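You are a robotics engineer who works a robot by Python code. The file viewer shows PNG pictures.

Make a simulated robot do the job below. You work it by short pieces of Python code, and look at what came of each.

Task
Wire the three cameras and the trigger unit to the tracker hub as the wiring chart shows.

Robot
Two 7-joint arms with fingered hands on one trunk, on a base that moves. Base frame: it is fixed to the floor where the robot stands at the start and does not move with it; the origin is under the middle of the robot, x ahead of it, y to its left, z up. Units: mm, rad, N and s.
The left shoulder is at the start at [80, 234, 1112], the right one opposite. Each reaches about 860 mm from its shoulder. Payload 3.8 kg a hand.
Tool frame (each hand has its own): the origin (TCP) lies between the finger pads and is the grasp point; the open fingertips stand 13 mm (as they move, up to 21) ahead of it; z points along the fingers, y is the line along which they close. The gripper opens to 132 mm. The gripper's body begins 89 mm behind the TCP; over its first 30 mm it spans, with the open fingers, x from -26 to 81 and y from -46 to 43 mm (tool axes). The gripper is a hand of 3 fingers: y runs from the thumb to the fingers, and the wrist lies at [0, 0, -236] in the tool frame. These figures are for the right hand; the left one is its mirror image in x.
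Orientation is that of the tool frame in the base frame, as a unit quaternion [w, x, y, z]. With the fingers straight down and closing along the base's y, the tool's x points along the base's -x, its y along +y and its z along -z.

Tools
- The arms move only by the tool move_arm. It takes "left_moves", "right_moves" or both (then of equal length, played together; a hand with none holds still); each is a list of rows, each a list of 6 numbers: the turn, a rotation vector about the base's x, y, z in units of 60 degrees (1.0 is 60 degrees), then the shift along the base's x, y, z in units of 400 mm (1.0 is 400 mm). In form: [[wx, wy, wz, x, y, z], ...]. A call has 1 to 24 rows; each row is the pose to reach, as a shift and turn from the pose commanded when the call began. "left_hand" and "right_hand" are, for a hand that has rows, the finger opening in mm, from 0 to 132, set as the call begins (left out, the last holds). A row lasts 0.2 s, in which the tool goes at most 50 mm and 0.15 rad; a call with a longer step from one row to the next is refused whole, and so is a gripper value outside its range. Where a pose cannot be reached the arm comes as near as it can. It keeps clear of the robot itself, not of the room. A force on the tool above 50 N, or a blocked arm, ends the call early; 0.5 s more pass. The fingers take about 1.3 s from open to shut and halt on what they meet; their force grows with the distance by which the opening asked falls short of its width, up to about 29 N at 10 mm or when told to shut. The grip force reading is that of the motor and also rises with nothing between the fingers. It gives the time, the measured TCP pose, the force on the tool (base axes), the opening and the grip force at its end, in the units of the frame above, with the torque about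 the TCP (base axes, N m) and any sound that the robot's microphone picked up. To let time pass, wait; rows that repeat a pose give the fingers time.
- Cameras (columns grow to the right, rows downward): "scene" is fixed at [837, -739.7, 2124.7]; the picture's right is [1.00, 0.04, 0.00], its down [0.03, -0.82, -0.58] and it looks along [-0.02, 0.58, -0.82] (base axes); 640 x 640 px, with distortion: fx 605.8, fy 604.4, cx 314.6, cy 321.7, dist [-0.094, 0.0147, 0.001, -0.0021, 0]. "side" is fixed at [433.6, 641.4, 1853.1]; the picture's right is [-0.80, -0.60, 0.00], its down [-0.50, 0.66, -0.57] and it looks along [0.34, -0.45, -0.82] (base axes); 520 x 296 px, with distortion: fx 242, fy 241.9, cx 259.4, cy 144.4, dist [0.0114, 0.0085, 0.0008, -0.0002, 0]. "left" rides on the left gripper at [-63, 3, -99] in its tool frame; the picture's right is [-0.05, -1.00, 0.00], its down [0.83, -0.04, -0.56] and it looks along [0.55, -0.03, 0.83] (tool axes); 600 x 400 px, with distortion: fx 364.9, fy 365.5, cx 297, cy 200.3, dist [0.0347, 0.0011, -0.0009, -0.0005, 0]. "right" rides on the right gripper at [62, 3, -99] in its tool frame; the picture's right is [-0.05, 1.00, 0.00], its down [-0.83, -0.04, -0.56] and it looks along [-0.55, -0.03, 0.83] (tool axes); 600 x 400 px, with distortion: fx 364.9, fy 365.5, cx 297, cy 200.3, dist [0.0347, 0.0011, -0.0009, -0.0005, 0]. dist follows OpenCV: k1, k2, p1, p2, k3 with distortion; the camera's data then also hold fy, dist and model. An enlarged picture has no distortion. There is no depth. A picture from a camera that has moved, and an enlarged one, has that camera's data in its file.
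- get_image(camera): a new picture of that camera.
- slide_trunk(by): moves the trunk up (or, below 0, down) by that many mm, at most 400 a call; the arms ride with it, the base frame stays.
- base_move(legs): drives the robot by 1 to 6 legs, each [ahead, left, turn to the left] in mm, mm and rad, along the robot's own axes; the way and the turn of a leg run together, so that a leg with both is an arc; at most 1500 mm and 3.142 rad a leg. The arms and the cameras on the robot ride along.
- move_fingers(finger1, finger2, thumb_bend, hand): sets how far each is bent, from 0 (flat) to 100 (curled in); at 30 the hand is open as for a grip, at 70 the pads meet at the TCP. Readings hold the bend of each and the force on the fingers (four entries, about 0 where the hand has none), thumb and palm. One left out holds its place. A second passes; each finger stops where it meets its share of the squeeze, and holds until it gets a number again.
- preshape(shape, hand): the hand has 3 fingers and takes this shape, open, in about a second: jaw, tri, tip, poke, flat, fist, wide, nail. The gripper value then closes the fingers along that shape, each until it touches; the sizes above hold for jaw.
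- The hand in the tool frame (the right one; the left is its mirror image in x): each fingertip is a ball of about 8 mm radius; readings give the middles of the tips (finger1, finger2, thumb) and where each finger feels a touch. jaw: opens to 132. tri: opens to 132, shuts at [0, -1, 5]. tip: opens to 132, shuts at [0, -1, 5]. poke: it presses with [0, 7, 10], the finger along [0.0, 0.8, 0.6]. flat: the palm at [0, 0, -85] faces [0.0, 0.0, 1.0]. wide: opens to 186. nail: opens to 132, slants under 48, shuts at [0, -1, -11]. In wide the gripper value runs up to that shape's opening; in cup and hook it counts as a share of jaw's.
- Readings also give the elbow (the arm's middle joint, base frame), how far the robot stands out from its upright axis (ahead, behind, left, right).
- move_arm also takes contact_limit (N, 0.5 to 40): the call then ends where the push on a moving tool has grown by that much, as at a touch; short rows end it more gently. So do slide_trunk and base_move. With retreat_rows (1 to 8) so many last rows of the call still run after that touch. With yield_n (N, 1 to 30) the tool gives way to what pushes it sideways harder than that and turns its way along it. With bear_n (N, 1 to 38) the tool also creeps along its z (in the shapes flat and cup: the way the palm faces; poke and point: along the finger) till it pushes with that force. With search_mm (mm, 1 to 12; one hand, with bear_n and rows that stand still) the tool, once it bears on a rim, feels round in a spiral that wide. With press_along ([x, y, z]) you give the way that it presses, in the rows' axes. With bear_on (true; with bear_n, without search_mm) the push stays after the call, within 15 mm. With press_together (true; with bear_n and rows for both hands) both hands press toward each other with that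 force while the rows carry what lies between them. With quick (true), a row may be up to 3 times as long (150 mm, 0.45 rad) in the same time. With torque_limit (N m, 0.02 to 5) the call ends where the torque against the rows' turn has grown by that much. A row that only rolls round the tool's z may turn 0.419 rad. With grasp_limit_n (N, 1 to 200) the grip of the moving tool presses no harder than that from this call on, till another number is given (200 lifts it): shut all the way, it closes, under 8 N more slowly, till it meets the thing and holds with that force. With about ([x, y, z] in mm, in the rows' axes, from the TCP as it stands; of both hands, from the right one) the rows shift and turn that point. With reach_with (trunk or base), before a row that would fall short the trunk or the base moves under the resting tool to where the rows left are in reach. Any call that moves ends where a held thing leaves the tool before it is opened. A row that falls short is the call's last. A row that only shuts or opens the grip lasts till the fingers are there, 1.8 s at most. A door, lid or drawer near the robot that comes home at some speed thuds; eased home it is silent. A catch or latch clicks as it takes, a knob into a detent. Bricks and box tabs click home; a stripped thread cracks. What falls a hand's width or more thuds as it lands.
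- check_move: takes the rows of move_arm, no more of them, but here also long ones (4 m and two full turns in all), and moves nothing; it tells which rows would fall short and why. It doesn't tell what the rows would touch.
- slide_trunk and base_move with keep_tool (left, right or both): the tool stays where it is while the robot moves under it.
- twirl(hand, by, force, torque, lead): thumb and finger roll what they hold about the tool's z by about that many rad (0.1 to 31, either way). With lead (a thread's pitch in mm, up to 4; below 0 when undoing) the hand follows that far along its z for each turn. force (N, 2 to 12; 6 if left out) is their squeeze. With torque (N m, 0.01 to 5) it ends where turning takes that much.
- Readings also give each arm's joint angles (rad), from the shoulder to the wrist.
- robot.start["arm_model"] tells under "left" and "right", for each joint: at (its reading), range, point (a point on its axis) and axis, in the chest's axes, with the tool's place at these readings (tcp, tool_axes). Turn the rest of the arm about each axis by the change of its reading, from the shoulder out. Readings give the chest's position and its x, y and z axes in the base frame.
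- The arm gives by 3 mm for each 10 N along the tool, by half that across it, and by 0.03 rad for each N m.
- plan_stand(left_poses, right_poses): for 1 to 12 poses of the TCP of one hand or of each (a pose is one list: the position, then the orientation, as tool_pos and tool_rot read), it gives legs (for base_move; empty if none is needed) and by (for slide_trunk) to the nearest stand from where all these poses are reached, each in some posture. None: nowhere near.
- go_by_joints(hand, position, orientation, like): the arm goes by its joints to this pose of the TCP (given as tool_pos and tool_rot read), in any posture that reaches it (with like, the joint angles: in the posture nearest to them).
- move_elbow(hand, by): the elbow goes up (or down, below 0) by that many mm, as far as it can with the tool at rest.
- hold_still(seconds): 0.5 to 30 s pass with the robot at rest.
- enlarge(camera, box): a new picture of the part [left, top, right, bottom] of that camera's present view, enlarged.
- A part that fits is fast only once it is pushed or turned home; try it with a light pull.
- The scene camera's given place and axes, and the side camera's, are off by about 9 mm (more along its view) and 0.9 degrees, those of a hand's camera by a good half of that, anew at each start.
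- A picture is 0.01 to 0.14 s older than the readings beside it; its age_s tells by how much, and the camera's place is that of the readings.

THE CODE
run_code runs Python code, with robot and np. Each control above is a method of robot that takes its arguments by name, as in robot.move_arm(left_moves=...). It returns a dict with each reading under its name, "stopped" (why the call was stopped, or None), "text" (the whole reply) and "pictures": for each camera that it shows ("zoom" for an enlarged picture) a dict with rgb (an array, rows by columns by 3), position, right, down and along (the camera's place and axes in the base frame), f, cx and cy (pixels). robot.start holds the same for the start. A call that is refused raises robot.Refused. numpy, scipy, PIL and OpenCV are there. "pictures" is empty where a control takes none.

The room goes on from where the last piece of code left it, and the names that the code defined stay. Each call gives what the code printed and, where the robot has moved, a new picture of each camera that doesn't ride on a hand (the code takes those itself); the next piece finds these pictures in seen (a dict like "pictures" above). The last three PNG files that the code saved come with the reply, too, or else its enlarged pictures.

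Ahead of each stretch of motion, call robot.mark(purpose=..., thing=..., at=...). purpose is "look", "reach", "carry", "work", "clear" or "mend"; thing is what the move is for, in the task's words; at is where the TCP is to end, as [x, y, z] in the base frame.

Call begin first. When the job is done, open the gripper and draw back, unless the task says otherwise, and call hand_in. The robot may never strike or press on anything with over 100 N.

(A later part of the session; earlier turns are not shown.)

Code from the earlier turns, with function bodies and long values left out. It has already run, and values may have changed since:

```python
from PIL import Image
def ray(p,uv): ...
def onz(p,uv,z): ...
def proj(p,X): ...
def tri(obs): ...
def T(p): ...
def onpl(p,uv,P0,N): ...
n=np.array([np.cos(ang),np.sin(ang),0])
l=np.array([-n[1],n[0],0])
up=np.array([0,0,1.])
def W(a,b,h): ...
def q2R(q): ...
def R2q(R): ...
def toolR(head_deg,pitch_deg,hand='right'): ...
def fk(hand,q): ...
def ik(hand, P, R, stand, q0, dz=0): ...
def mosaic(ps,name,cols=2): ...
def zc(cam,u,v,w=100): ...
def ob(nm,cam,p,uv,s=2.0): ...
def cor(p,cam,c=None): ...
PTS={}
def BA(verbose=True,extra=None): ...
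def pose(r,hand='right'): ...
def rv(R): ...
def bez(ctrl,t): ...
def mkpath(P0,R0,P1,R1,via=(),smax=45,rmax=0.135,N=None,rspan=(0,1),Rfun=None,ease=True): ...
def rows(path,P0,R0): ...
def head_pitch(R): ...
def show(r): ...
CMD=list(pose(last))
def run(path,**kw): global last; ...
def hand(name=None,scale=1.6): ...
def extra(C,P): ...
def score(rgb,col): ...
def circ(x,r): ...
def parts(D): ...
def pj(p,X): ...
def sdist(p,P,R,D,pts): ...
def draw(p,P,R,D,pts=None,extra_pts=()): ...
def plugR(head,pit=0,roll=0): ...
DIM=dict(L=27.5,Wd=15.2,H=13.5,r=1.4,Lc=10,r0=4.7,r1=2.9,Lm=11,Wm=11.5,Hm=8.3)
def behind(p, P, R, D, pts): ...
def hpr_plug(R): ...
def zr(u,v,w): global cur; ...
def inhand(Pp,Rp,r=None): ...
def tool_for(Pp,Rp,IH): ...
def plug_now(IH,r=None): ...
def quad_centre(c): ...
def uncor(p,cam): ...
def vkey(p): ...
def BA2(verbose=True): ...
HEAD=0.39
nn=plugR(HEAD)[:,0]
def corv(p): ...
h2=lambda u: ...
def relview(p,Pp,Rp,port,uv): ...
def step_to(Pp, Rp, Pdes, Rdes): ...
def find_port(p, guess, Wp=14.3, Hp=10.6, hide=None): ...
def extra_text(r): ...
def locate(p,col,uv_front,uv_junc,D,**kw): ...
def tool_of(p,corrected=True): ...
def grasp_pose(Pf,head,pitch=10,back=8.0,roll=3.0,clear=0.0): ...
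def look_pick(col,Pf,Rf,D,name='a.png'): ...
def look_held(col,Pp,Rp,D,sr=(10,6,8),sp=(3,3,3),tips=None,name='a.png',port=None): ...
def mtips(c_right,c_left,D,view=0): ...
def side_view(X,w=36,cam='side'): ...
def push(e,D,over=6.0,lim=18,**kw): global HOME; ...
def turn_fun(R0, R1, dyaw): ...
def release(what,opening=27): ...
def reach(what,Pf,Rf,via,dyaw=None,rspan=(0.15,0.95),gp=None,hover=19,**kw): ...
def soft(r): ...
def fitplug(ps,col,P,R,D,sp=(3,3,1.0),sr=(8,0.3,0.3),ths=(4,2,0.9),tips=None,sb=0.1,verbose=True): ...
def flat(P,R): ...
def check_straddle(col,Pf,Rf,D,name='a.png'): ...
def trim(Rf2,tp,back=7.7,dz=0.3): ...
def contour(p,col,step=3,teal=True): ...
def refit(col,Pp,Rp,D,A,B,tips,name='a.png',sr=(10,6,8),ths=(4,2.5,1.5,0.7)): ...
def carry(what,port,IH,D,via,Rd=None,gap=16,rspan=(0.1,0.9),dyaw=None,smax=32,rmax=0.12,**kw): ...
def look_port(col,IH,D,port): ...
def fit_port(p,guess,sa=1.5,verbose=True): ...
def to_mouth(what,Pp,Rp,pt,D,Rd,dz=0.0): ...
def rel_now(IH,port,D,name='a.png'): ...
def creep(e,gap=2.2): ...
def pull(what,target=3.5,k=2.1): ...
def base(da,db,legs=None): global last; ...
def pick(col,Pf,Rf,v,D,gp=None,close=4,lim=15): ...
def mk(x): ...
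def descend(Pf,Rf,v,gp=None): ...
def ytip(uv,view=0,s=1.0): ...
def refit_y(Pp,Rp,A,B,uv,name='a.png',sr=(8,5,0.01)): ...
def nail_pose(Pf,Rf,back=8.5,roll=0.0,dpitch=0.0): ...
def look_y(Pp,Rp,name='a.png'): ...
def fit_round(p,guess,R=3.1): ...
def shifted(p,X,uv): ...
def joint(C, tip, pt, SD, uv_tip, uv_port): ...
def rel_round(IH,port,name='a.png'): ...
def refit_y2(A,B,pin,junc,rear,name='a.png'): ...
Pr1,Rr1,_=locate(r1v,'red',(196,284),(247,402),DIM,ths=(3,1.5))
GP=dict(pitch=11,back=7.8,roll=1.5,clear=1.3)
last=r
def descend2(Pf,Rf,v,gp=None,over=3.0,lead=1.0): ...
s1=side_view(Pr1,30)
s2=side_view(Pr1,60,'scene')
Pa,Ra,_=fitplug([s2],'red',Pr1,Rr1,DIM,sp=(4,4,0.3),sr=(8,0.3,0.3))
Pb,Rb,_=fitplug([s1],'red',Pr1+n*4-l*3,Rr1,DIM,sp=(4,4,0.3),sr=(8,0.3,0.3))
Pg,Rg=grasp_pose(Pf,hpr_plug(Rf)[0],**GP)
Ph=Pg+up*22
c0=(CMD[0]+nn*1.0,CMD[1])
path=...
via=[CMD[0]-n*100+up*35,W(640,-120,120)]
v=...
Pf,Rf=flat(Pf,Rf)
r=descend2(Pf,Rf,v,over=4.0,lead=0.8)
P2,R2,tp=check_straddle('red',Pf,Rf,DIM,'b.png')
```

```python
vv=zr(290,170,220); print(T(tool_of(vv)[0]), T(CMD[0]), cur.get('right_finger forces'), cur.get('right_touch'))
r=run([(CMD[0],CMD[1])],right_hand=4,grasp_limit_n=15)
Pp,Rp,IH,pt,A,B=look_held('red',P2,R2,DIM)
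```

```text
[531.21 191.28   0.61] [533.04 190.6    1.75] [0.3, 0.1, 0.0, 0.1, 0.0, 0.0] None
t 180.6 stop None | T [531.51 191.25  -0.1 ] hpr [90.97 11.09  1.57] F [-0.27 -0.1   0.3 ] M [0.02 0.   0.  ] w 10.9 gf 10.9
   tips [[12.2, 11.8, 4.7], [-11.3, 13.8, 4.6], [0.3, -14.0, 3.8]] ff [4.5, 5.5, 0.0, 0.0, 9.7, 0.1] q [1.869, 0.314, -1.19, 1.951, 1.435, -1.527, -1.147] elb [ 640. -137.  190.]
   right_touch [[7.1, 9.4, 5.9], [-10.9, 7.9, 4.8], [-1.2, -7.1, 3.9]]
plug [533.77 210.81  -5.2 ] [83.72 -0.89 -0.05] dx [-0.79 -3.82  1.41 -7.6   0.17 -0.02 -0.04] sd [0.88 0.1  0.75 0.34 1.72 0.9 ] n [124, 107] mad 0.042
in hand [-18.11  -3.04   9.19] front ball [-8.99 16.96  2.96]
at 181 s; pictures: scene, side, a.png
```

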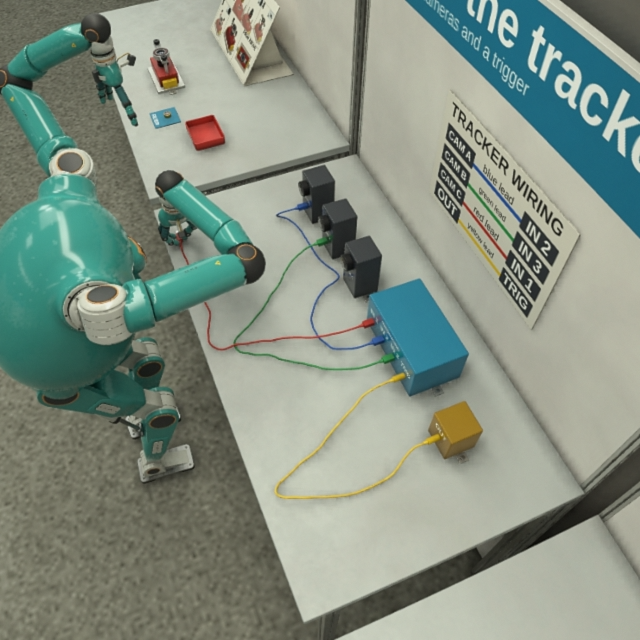

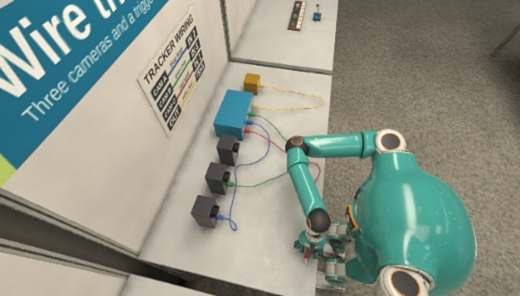

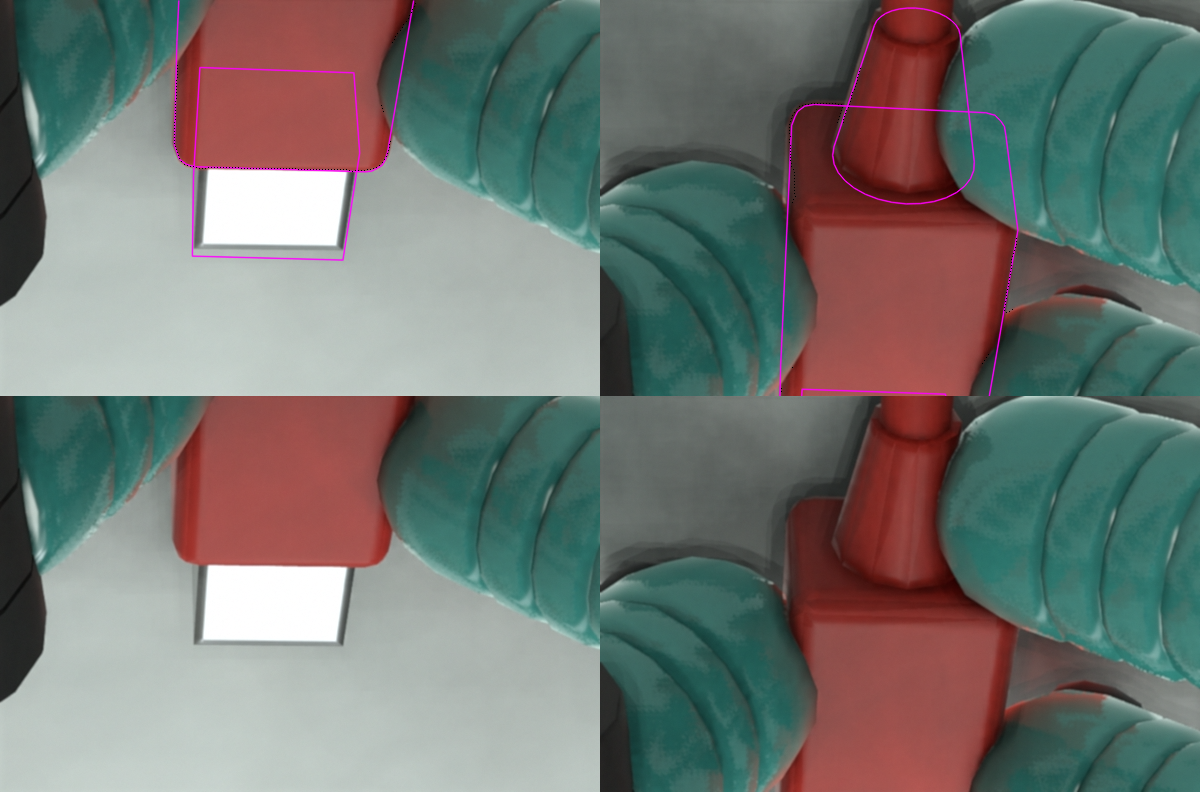

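```python
Pp,Rp,IH=refit('red',Pp,Rp,DIM,A,B,mtips((194,248.5),(344,249.5),DIM),name='b.png')
port=PTS['CC']; Rd=plugR(HEAD,0.5,0)
Pt1,Rt1=tool_for(port-nn*16-Rd[:,0]*DIM['Lm'],Rd,IH); print(T(Pt1),head_pitch(Rt1))
r=carry('red plug to CAM C',port,IH,DIM,[CMD[0]+up*90+n*10,W(730,130,90),W(740,-130,70)],Rd=Rd,rspan=(0.1,0.8),smax=30)
if r is not None and not r['stopped']:
    Pp,Rp,pt,A,B=look_port('red',IH,DIM,port)
```

```text
plug [533.81 211.69  -5.83] [83.45  1.1  -1.38] dx [ 0.88  0.05 -0.62 -0.27 -1.99 -1.32  0.02] sd [0.55 0.06 0.5  0.13 0.56 0.41] n [118, 104] mad 0.026
in hand [-18.85  -3.12   9.98] front ball [-9.82 16.76  4.31]
[ 850.13 -144.87   37.31] (np.float64(7.943237985948073), np.float64(10.515986341627697), np.float64(3.086986563629134))
end [ 850.13 -144.87   37.31] [ 7.9 10.5  3.1]
19 [[536.0, 190.0, 15.0], [552.0, 184.0, 38.0], [572.0, 172.0, 52.0], [594.0, 156.0, 62.0], [616.0, 137.0, 68.0], [636.0, 116.0, 72.0], [655.0, 93.0, 74.0], [672.0, 70.0, 75.0], [689.0, 46.0, 75.0], [704.0, 21.0, 74.0], [719.0, -5.0, 72.0], [734.0, -30.0, 70.0], [748.0, -56.0, 67.0], [763.0, -81.0, 63.0], [778.0, -103.0, 58.0], [792.0, -121.0, 53.0], [813.0, -137.0, 47.0], [840.0, -145.0, 40.0], [850.0, -145.0, 37.0]]
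t 184.8 stop None | T [ 849.   -144.29   36.4 ] hpr [ 8.04 10.44  2.94] F [-0.45 -0.02 -0.8 ] M [0.   0.05 0.01] w 10.9 gf 10.6
   tips [[12.2, 11.8, 4.7], [-11.3, 13.8, 4.6], [0.3, -14.0, 3.8]] ff [4.1, 5.3, 0.1, 0.0, 9.0, 0.1] q [1.707, 1.042, -1.021, 1.522, 1.459, -1.546, -0.859] elb [ 593. -363.  225.]
   right_touch [[8.6, 7.9, 5.7], [-11.1, 8.8, 5.4], [-1.0, -6.0, 3.8]]
plug [ 866.51 -142.33   29.83] [ 0.91 -1.04  1.48] dx [-0.93 -0.07  1.29  0.34  1.36  1.58 -0.04] sd [0.78 0.11 0.69 0.37 1.71 0.95] n [107, 97] mad 0.082
port match [90.17  0.2  -1.35] tip rel port [-20.14   2.41   0.07]
at 185 s; pictures: scene, side, b.png, a.png
```

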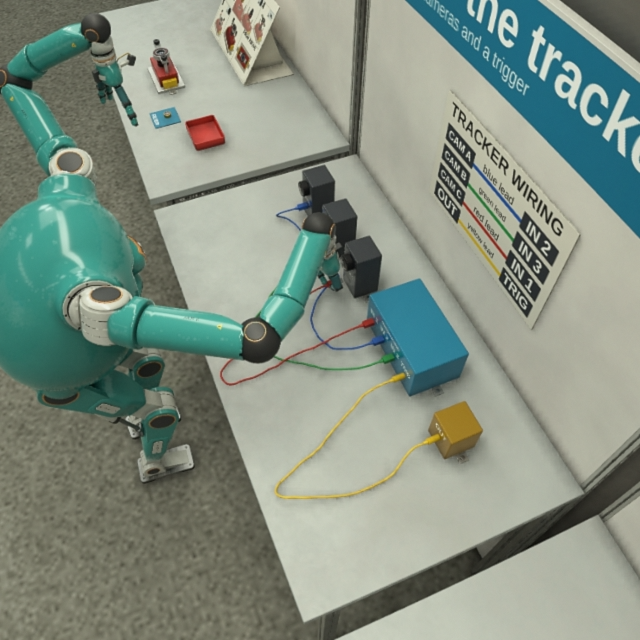

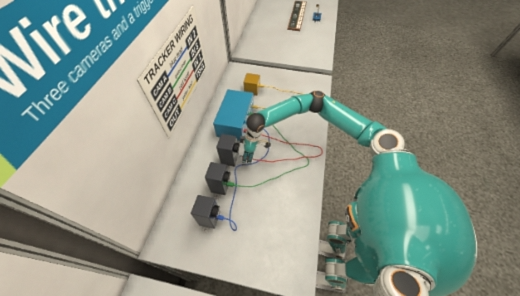

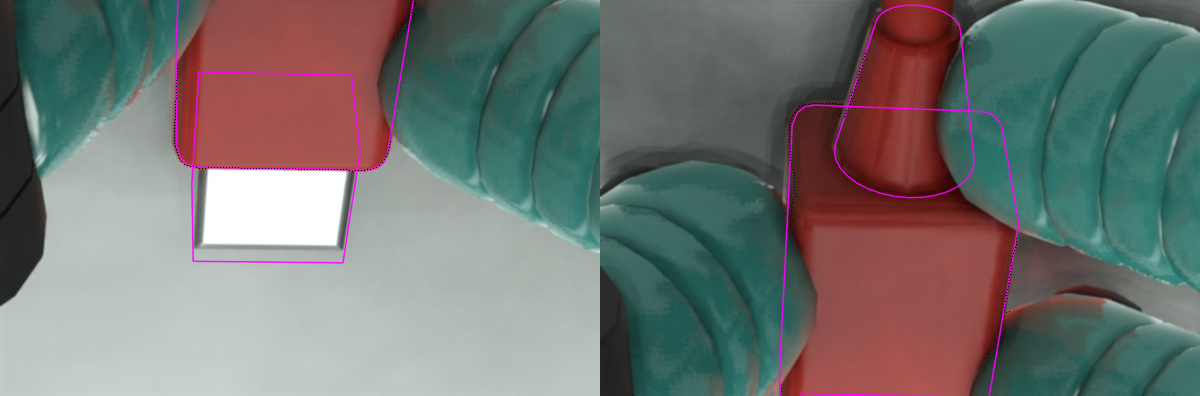

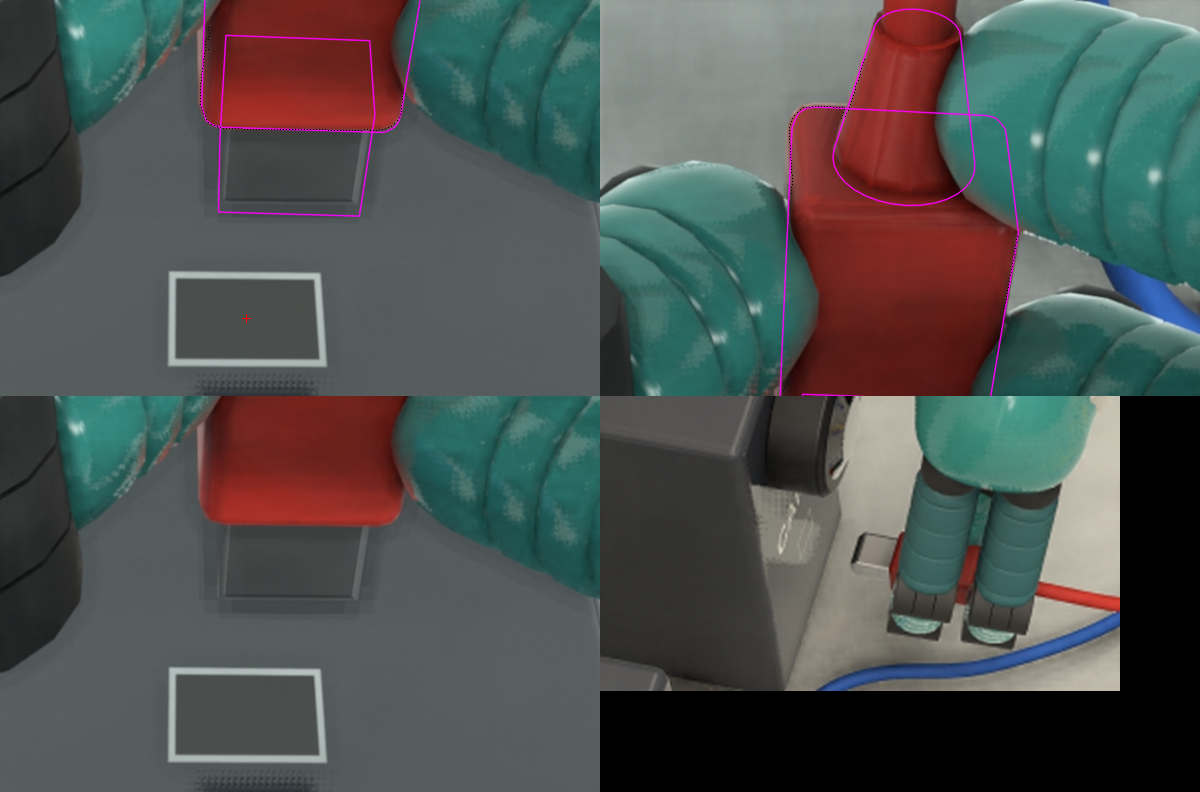

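```python
pt=fit_port(A,port)
im=Image.fromarray(np.asarray(A['rgb']).astype(np.uint8)).crop((180,110,400,230)).resize((1100,600),Image.BICUBIC); im.save('c.png')
Pp,Rp,IH=refit('red',Pp,Rp,DIM,A,B,mtips((218,203),(358,204.5),DIM),name='b.png')
print((Pp+Rp[:,0]*DIM['Lm']-pt)@plugR(HEAD))
Rd=plugR(HEAD,1.2,0)
r=to_mouth('red plug into CAM C',Pp,Rp,pt,DIM,Rd)
e,Pp,Rp=rel_now(IH,port,DIM)
```

```text
port n 56 shift from map [-1.58  0.09 -0.16] sd [0.17 0.02 0.13]
plug [ 867.29 -142.38   29.18] [0.42 0.21 0.15] dx [ 0.79 -0.08 -0.63 -0.45 -1.27 -1.32  0.01] sd [0.56 0.06 0.52 0.13 0.58 0.43] n [107, 97] mad 0.053
in hand [-18.79  -3.18   9.32] front ball [-9.71 16.88  3.59]
[-17.78   2.36  -1.49]
t 185.9 stop None | T [ 862.44 -147.35   38.3 ] hpr [ 7.95 11.6   2.85] F [-0.6   0.38  0.5 ] M [-0.05 -0.01  0.  ] w 10.9 gf 10.4
   tips [[12.2, 11.8, 4.7], [-11.3, 13.8, 4.6], [0.3, -14.0, 3.8]] ff [4.1, 5.3, 0.0, 0.1, 9.1, 0.0] q [1.714, 1.03, -1.021, 1.473, 1.442, -1.532, -0.895] elb [ 591. -360.  226.]
   right_touch [[8.3, 7.7, 6.0], [-10.5, 8.1, 5.7], [-1.0, -6.9, 3.8]]
port n 33 shift from map [ 0.71  0.49 -0.39] sd [0.26 0.04 0.2 ]
tip rel port [-3.72 -1.78  1.34] plug hpr [0.34 1.44 0.23]
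at 186 s; pictures: scene, side, c.png, b.png, a.png
```

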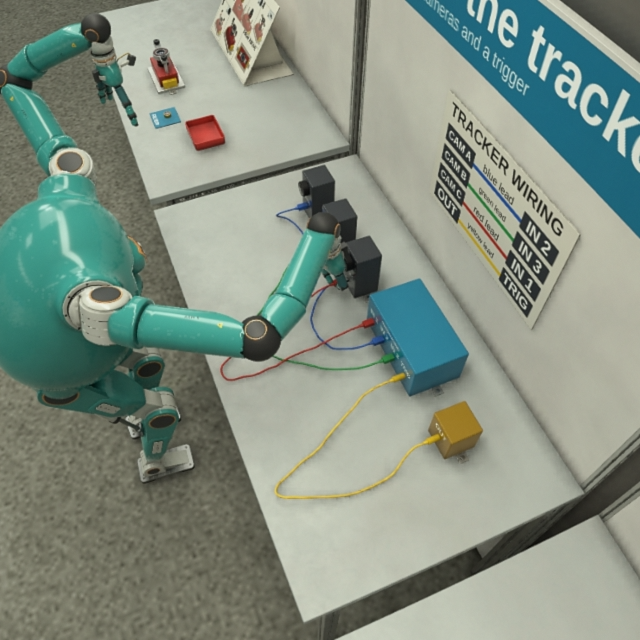

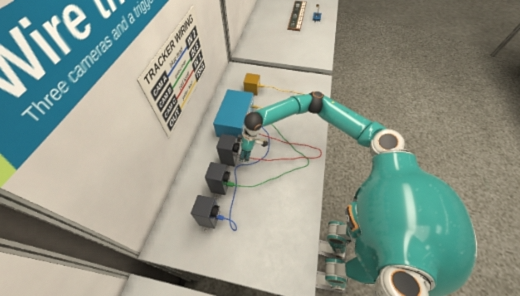

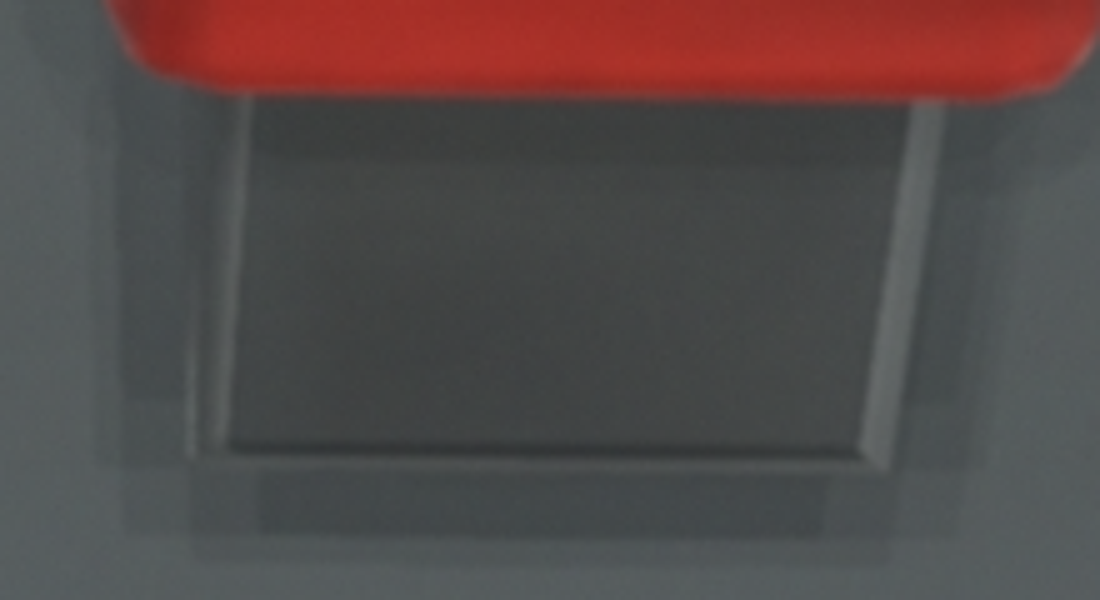

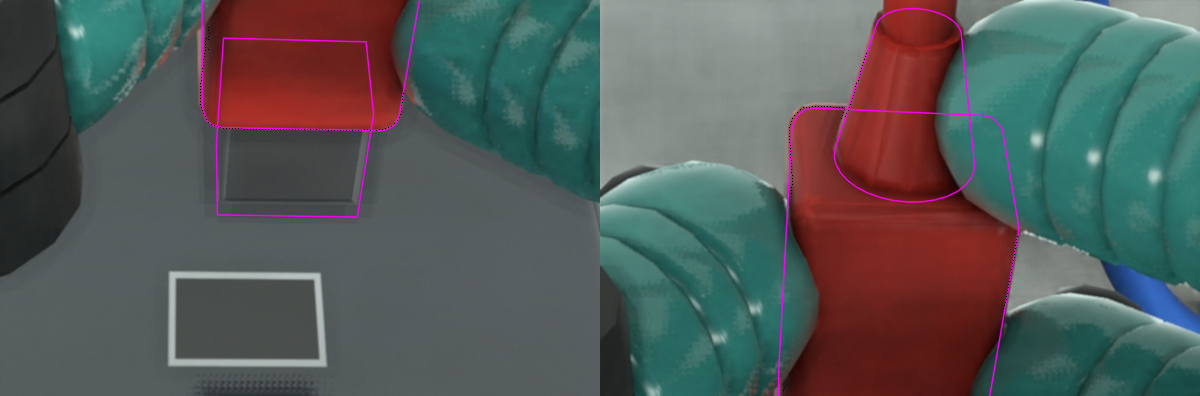

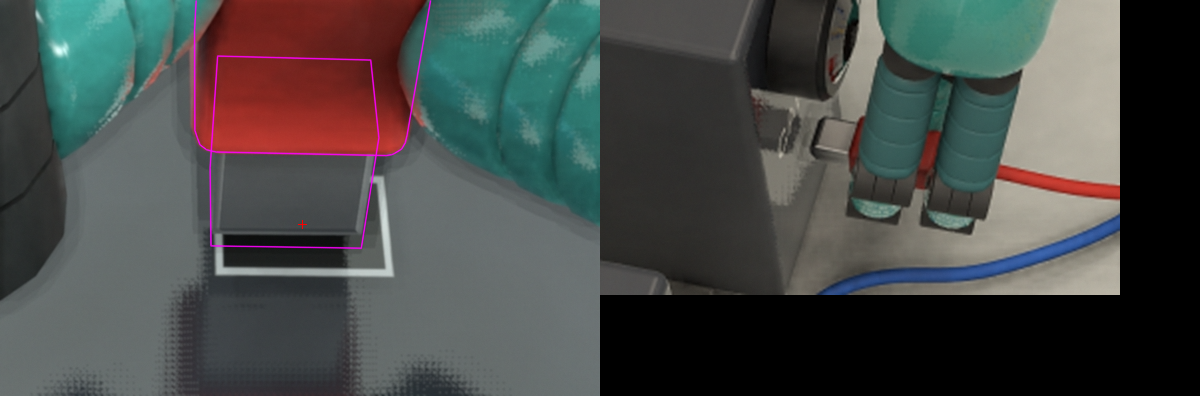

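```python
r=creep(e*np.array([1,.75,.75]))
e,Pp,Rp=rel_now(IH,port,DIM)
```

```text
t 186.8 stop None | T [ 865.3  -145.91   35.7 ] hpr [ 7.95 11.6   2.85] F [ 0.2  -0.53 -1.3 ] M [-0.01  0.02  0.02] w 10.9 gf 10.4
   tips [[12.2, 11.8, 4.7], [-11.3, 13.8, 4.6], [0.3, -14.0, 3.8]] ff [4.0, 5.3, 0.1, 0.0, 9.0, 0.0] q [1.714, 1.019, -1.023, 1.464, 1.438, -1.531, -0.895] elb [ 594. -359.  225.]
   right_touch [[7.7, 8.2, 6.1], [-10.6, 7.4, 5.0], [-0.6, -6.7, 4.3]]
port n 39 shift from map [-0.1   0.99 -0.31] sd [0.23 0.02 0.18]
tip rel port [-2.51  0.8  -0.67] plug hpr [0.31 1.53 0.2 ]
at 187 s; pictures: scene, side, a.png
```

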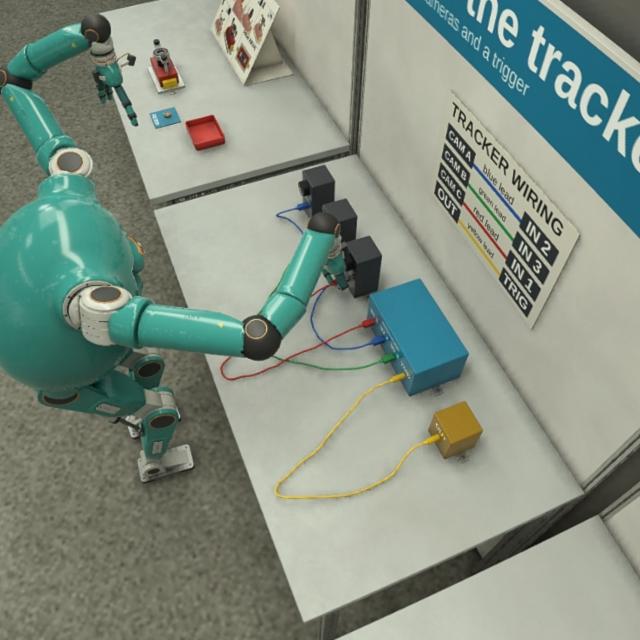

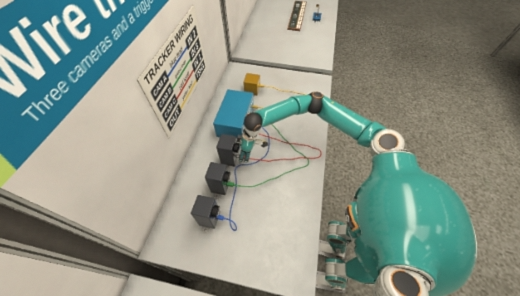

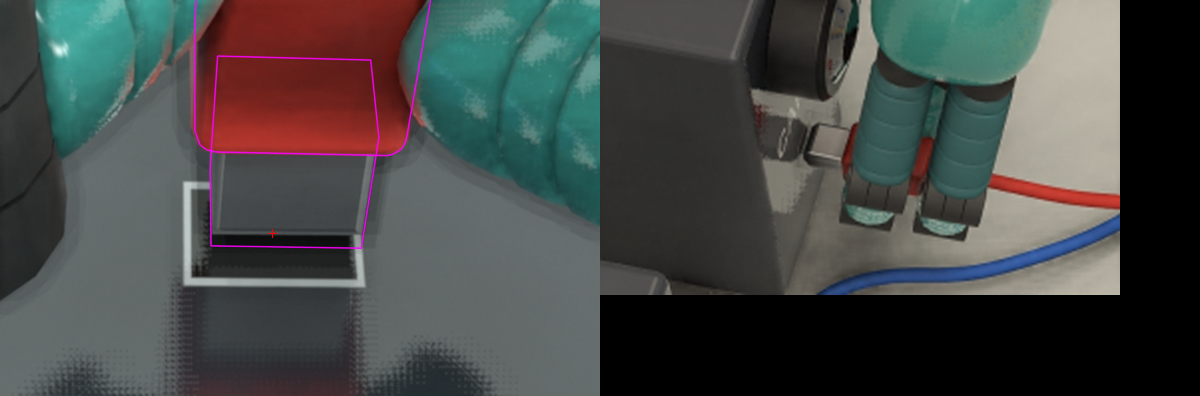

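```python
r=push(e*np.array([1,.45,.5]),DIM)
mosaic([zr(292,232,120),side_view(port-n*15)],'a.png')
Pt,Rt=pose(last); print((Pt+Rt@IH[0]-port)@plugR(HEAD))
```

```text
t 189.1 stop None | T [ 880.23 -146.68   37.8 ] hpr [ 8.3  11.03  2.87] F [-15.34  -0.36   3.6 ] M [0.03 0.07 0.09] w 9.8 gf 15.1
   tips [[12.2, 11.8, 4.7], [-11.3, 13.8, 4.6], [-0.5, -12.2, 3.6]] ff [12.0, 8.0, 0.1, 0.0, 14.5, 0.0] q [1.737, 0.972, -1.028, 1.351, 1.438, -1.541, -0.963] elb [ 604. -344.  227.]
   right_touch [[7.9, 10.2, 6.0], [-11.2, 7.6, 4.4], [-1.2, -6.2, 3.9]]
   heard snap
['heard: snap']
[ 1.41 -2.04  1.21]
at 189 s; pictures: scene, side, a.png
```

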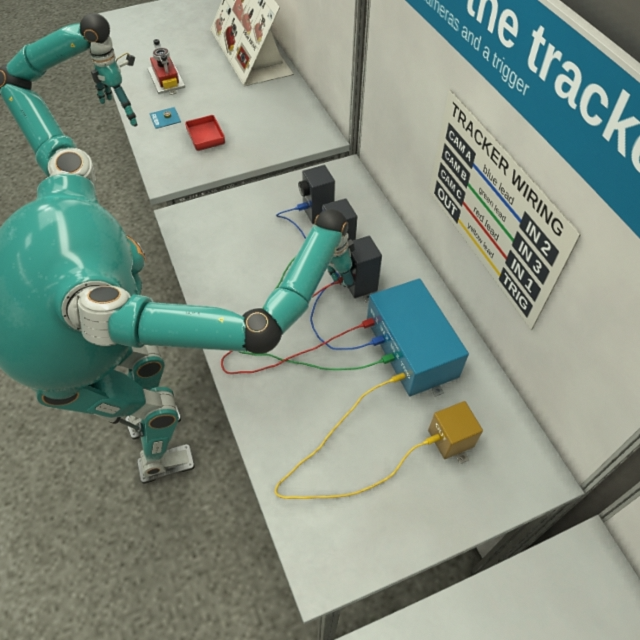

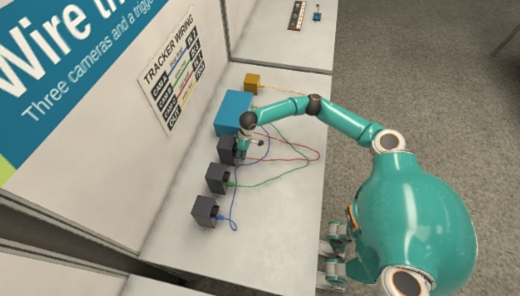

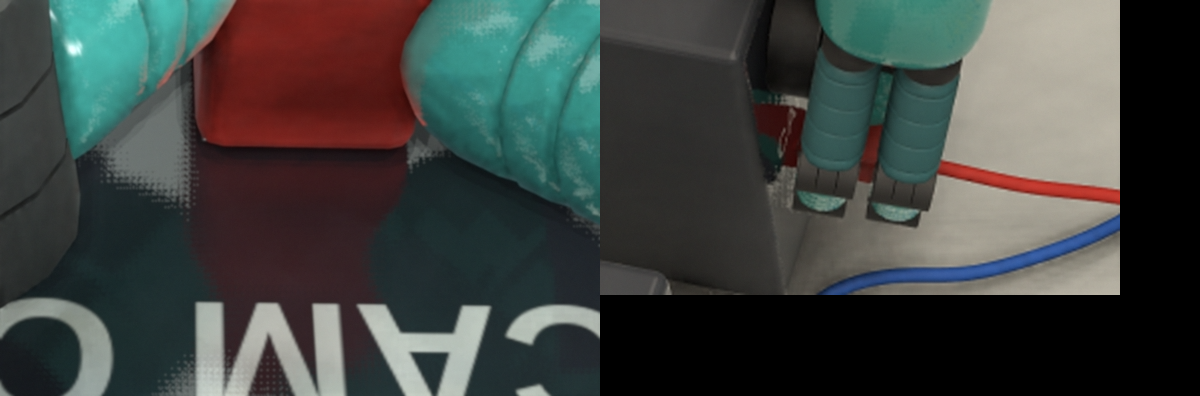

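```python
r=pull('red plug in CAM C',k=1.95)
mosaic([zr(292,232,120),side_view(port-n*15)],'a.png')
```

```text
t 189.9 stop None | T [ 879.42 -146.53   36.8 ] hpr [ 8.09 11.61  2.84] F [ 4.05 -0.75  1.9 ] M [-0.01 -0.04  0.01] w 9.6 gf 15.0
   tips [[12.2, 11.8, 4.7], [-11.3, 13.8, 4.6], [-0.2, -13.8, 4.5]] ff [6.1, 7.8, 0.0, 0.0, 13.7, 0.0] q [1.726, 0.99, -1.021, 1.391, 1.431, -1.532, -0.939] elb [ 604. -349.  225.]
   right_touch [[8.4, 8.3, 5.9], [-11.1, 8.2, 5.9], [-1.5, -6.6, 4.2]]
back 9.66068202091052 [] mean [ 3.89 -0.66  2.81]
at 190 s; pictures: scene, side, a.png
```

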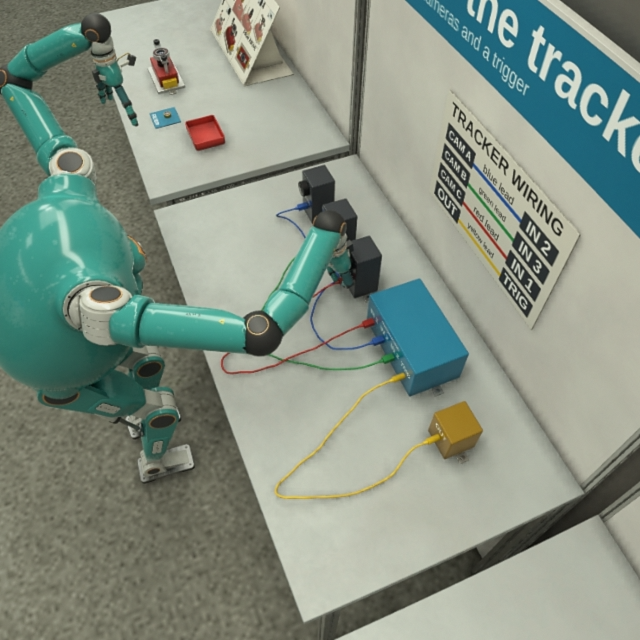

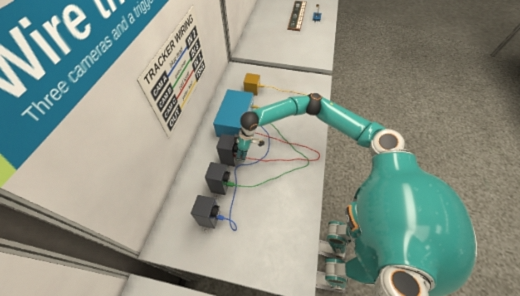

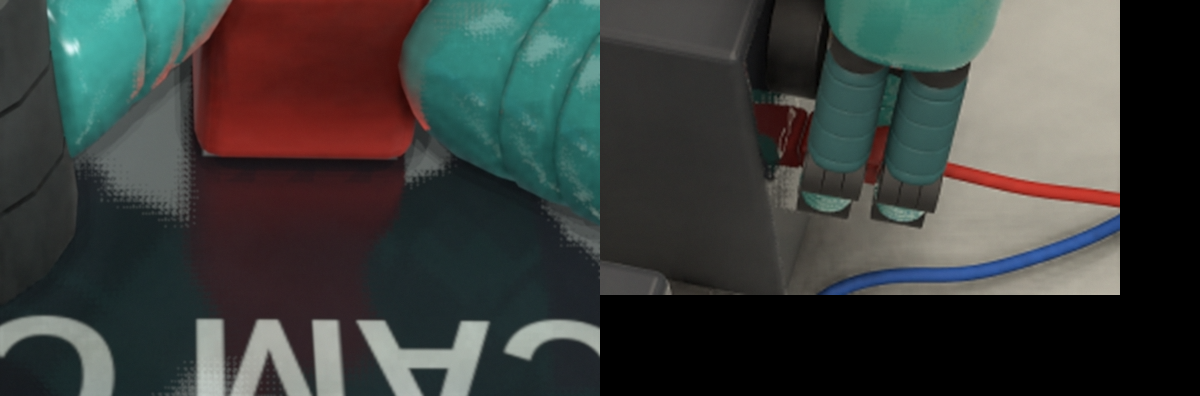

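```python
Pe=W(620,-200,190); Re=toolR(5,8)
robot.mark(purpose='clear',thing='red plug in CAM C',at=[float(x) for x in Pe])
r=run([(CMD[0]+nn*1.0,CMD[1])],right_hand=27)
path=mkpath(*CMD,Pe,Re,via=[CMD[0]-n*110+up*30,W(690,-170,130)],smax=38,rspan=(0.3,1))
print([T(p).round().tolist() for p,_ in path]); chk=robot.check_move(right_moves=rows(path,*CMD))['text']; print(chk)
if chk.startswith('every row'):
    r=run(path,right_hand=100)
print(PTS.keys())
vs=[side_view(P-n*15,55,'scene') for P in PTS.values()]
vs=[np.asarray(Image.fromarray(np.asarray(x['rgb']).astype(np.uint8)).resize((400,400))) for x in vs]
mosaic(vs,'a.png',4)
vs=[side_view(P-n*15,30) for P in PTS.values()]
mosaic(vs,'b.png',3)
```

```text
t 191.3 stop None | T [ 877.33 -147.01   38.2 ] hpr [ 8.09 11.61  2.84] F [-0.89 -0.03  0.4 ] M [ 0.01  0.04 -0.03] w 27.6 gf 0.0
   tips [[12.4, 21.9, 5.2], [-11.9, 21.4, 5.0], [-0.2, -23.0, 4.5]] ff [0.0, 0.1, 0.0, 0.0, 0.1, 0.2] q [1.724, 0.991, -1.019, 1.395, 1.431, -1.532, -0.937] elb [ 602. -350.  224.]
[[863.0, -146.0, 42.0], [830.0, -148.0, 53.0], [797.0, -151.0, 67.0], [767.0, -155.0, 83.0], [737.0, -161.0, 101.0], [708.0, -168.0, 120.0], [681.0, -177.0, 140.0], [655.0, -186.0, 161.0], [629.0, -196.0, 182.0], [620.0, -200.0, 190.0]]
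every row is in reach
right fingertips at the last pose, as now bent (base frame): [[626.0, 89.0, 1058.0], [646.0, 100.0, 1062.0], [658.0, 55.0, 1061.0]]
t 193.9 stop None | T [ 618.93 -198.61  191.  ] hpr [ 4.93  8.01 -0.21] F [0.12 0.27 0.1 ] M [ 0.   -0.02  0.  ] w 99.9 gf 0.0
   tips [[11.7, 57.7, 5.8], [-11.8, 57.4, 5.2], [-0.2, -58.9, 4.8]] ff [0.1, 0.1, 0.1, 0.1, 0.0, 0.1] q [1.817, 1.539, -0.698, 2.222, 1.993, -1.848, -0.433] elb [ 478. -458.  312.]
dict_keys(['CB', 'CC', 'IN1', 'IN2', 'IN3', 'b1j', 'b2j', 'cAFR', 'cCFR', 'g1j', 'g2j', 'hFL', 'hFR', 'y1j', 'y2j', 'CA', 'TRIG', 'OUT'])
at 194 s; pictures: scene, side, a.png, b.png
```

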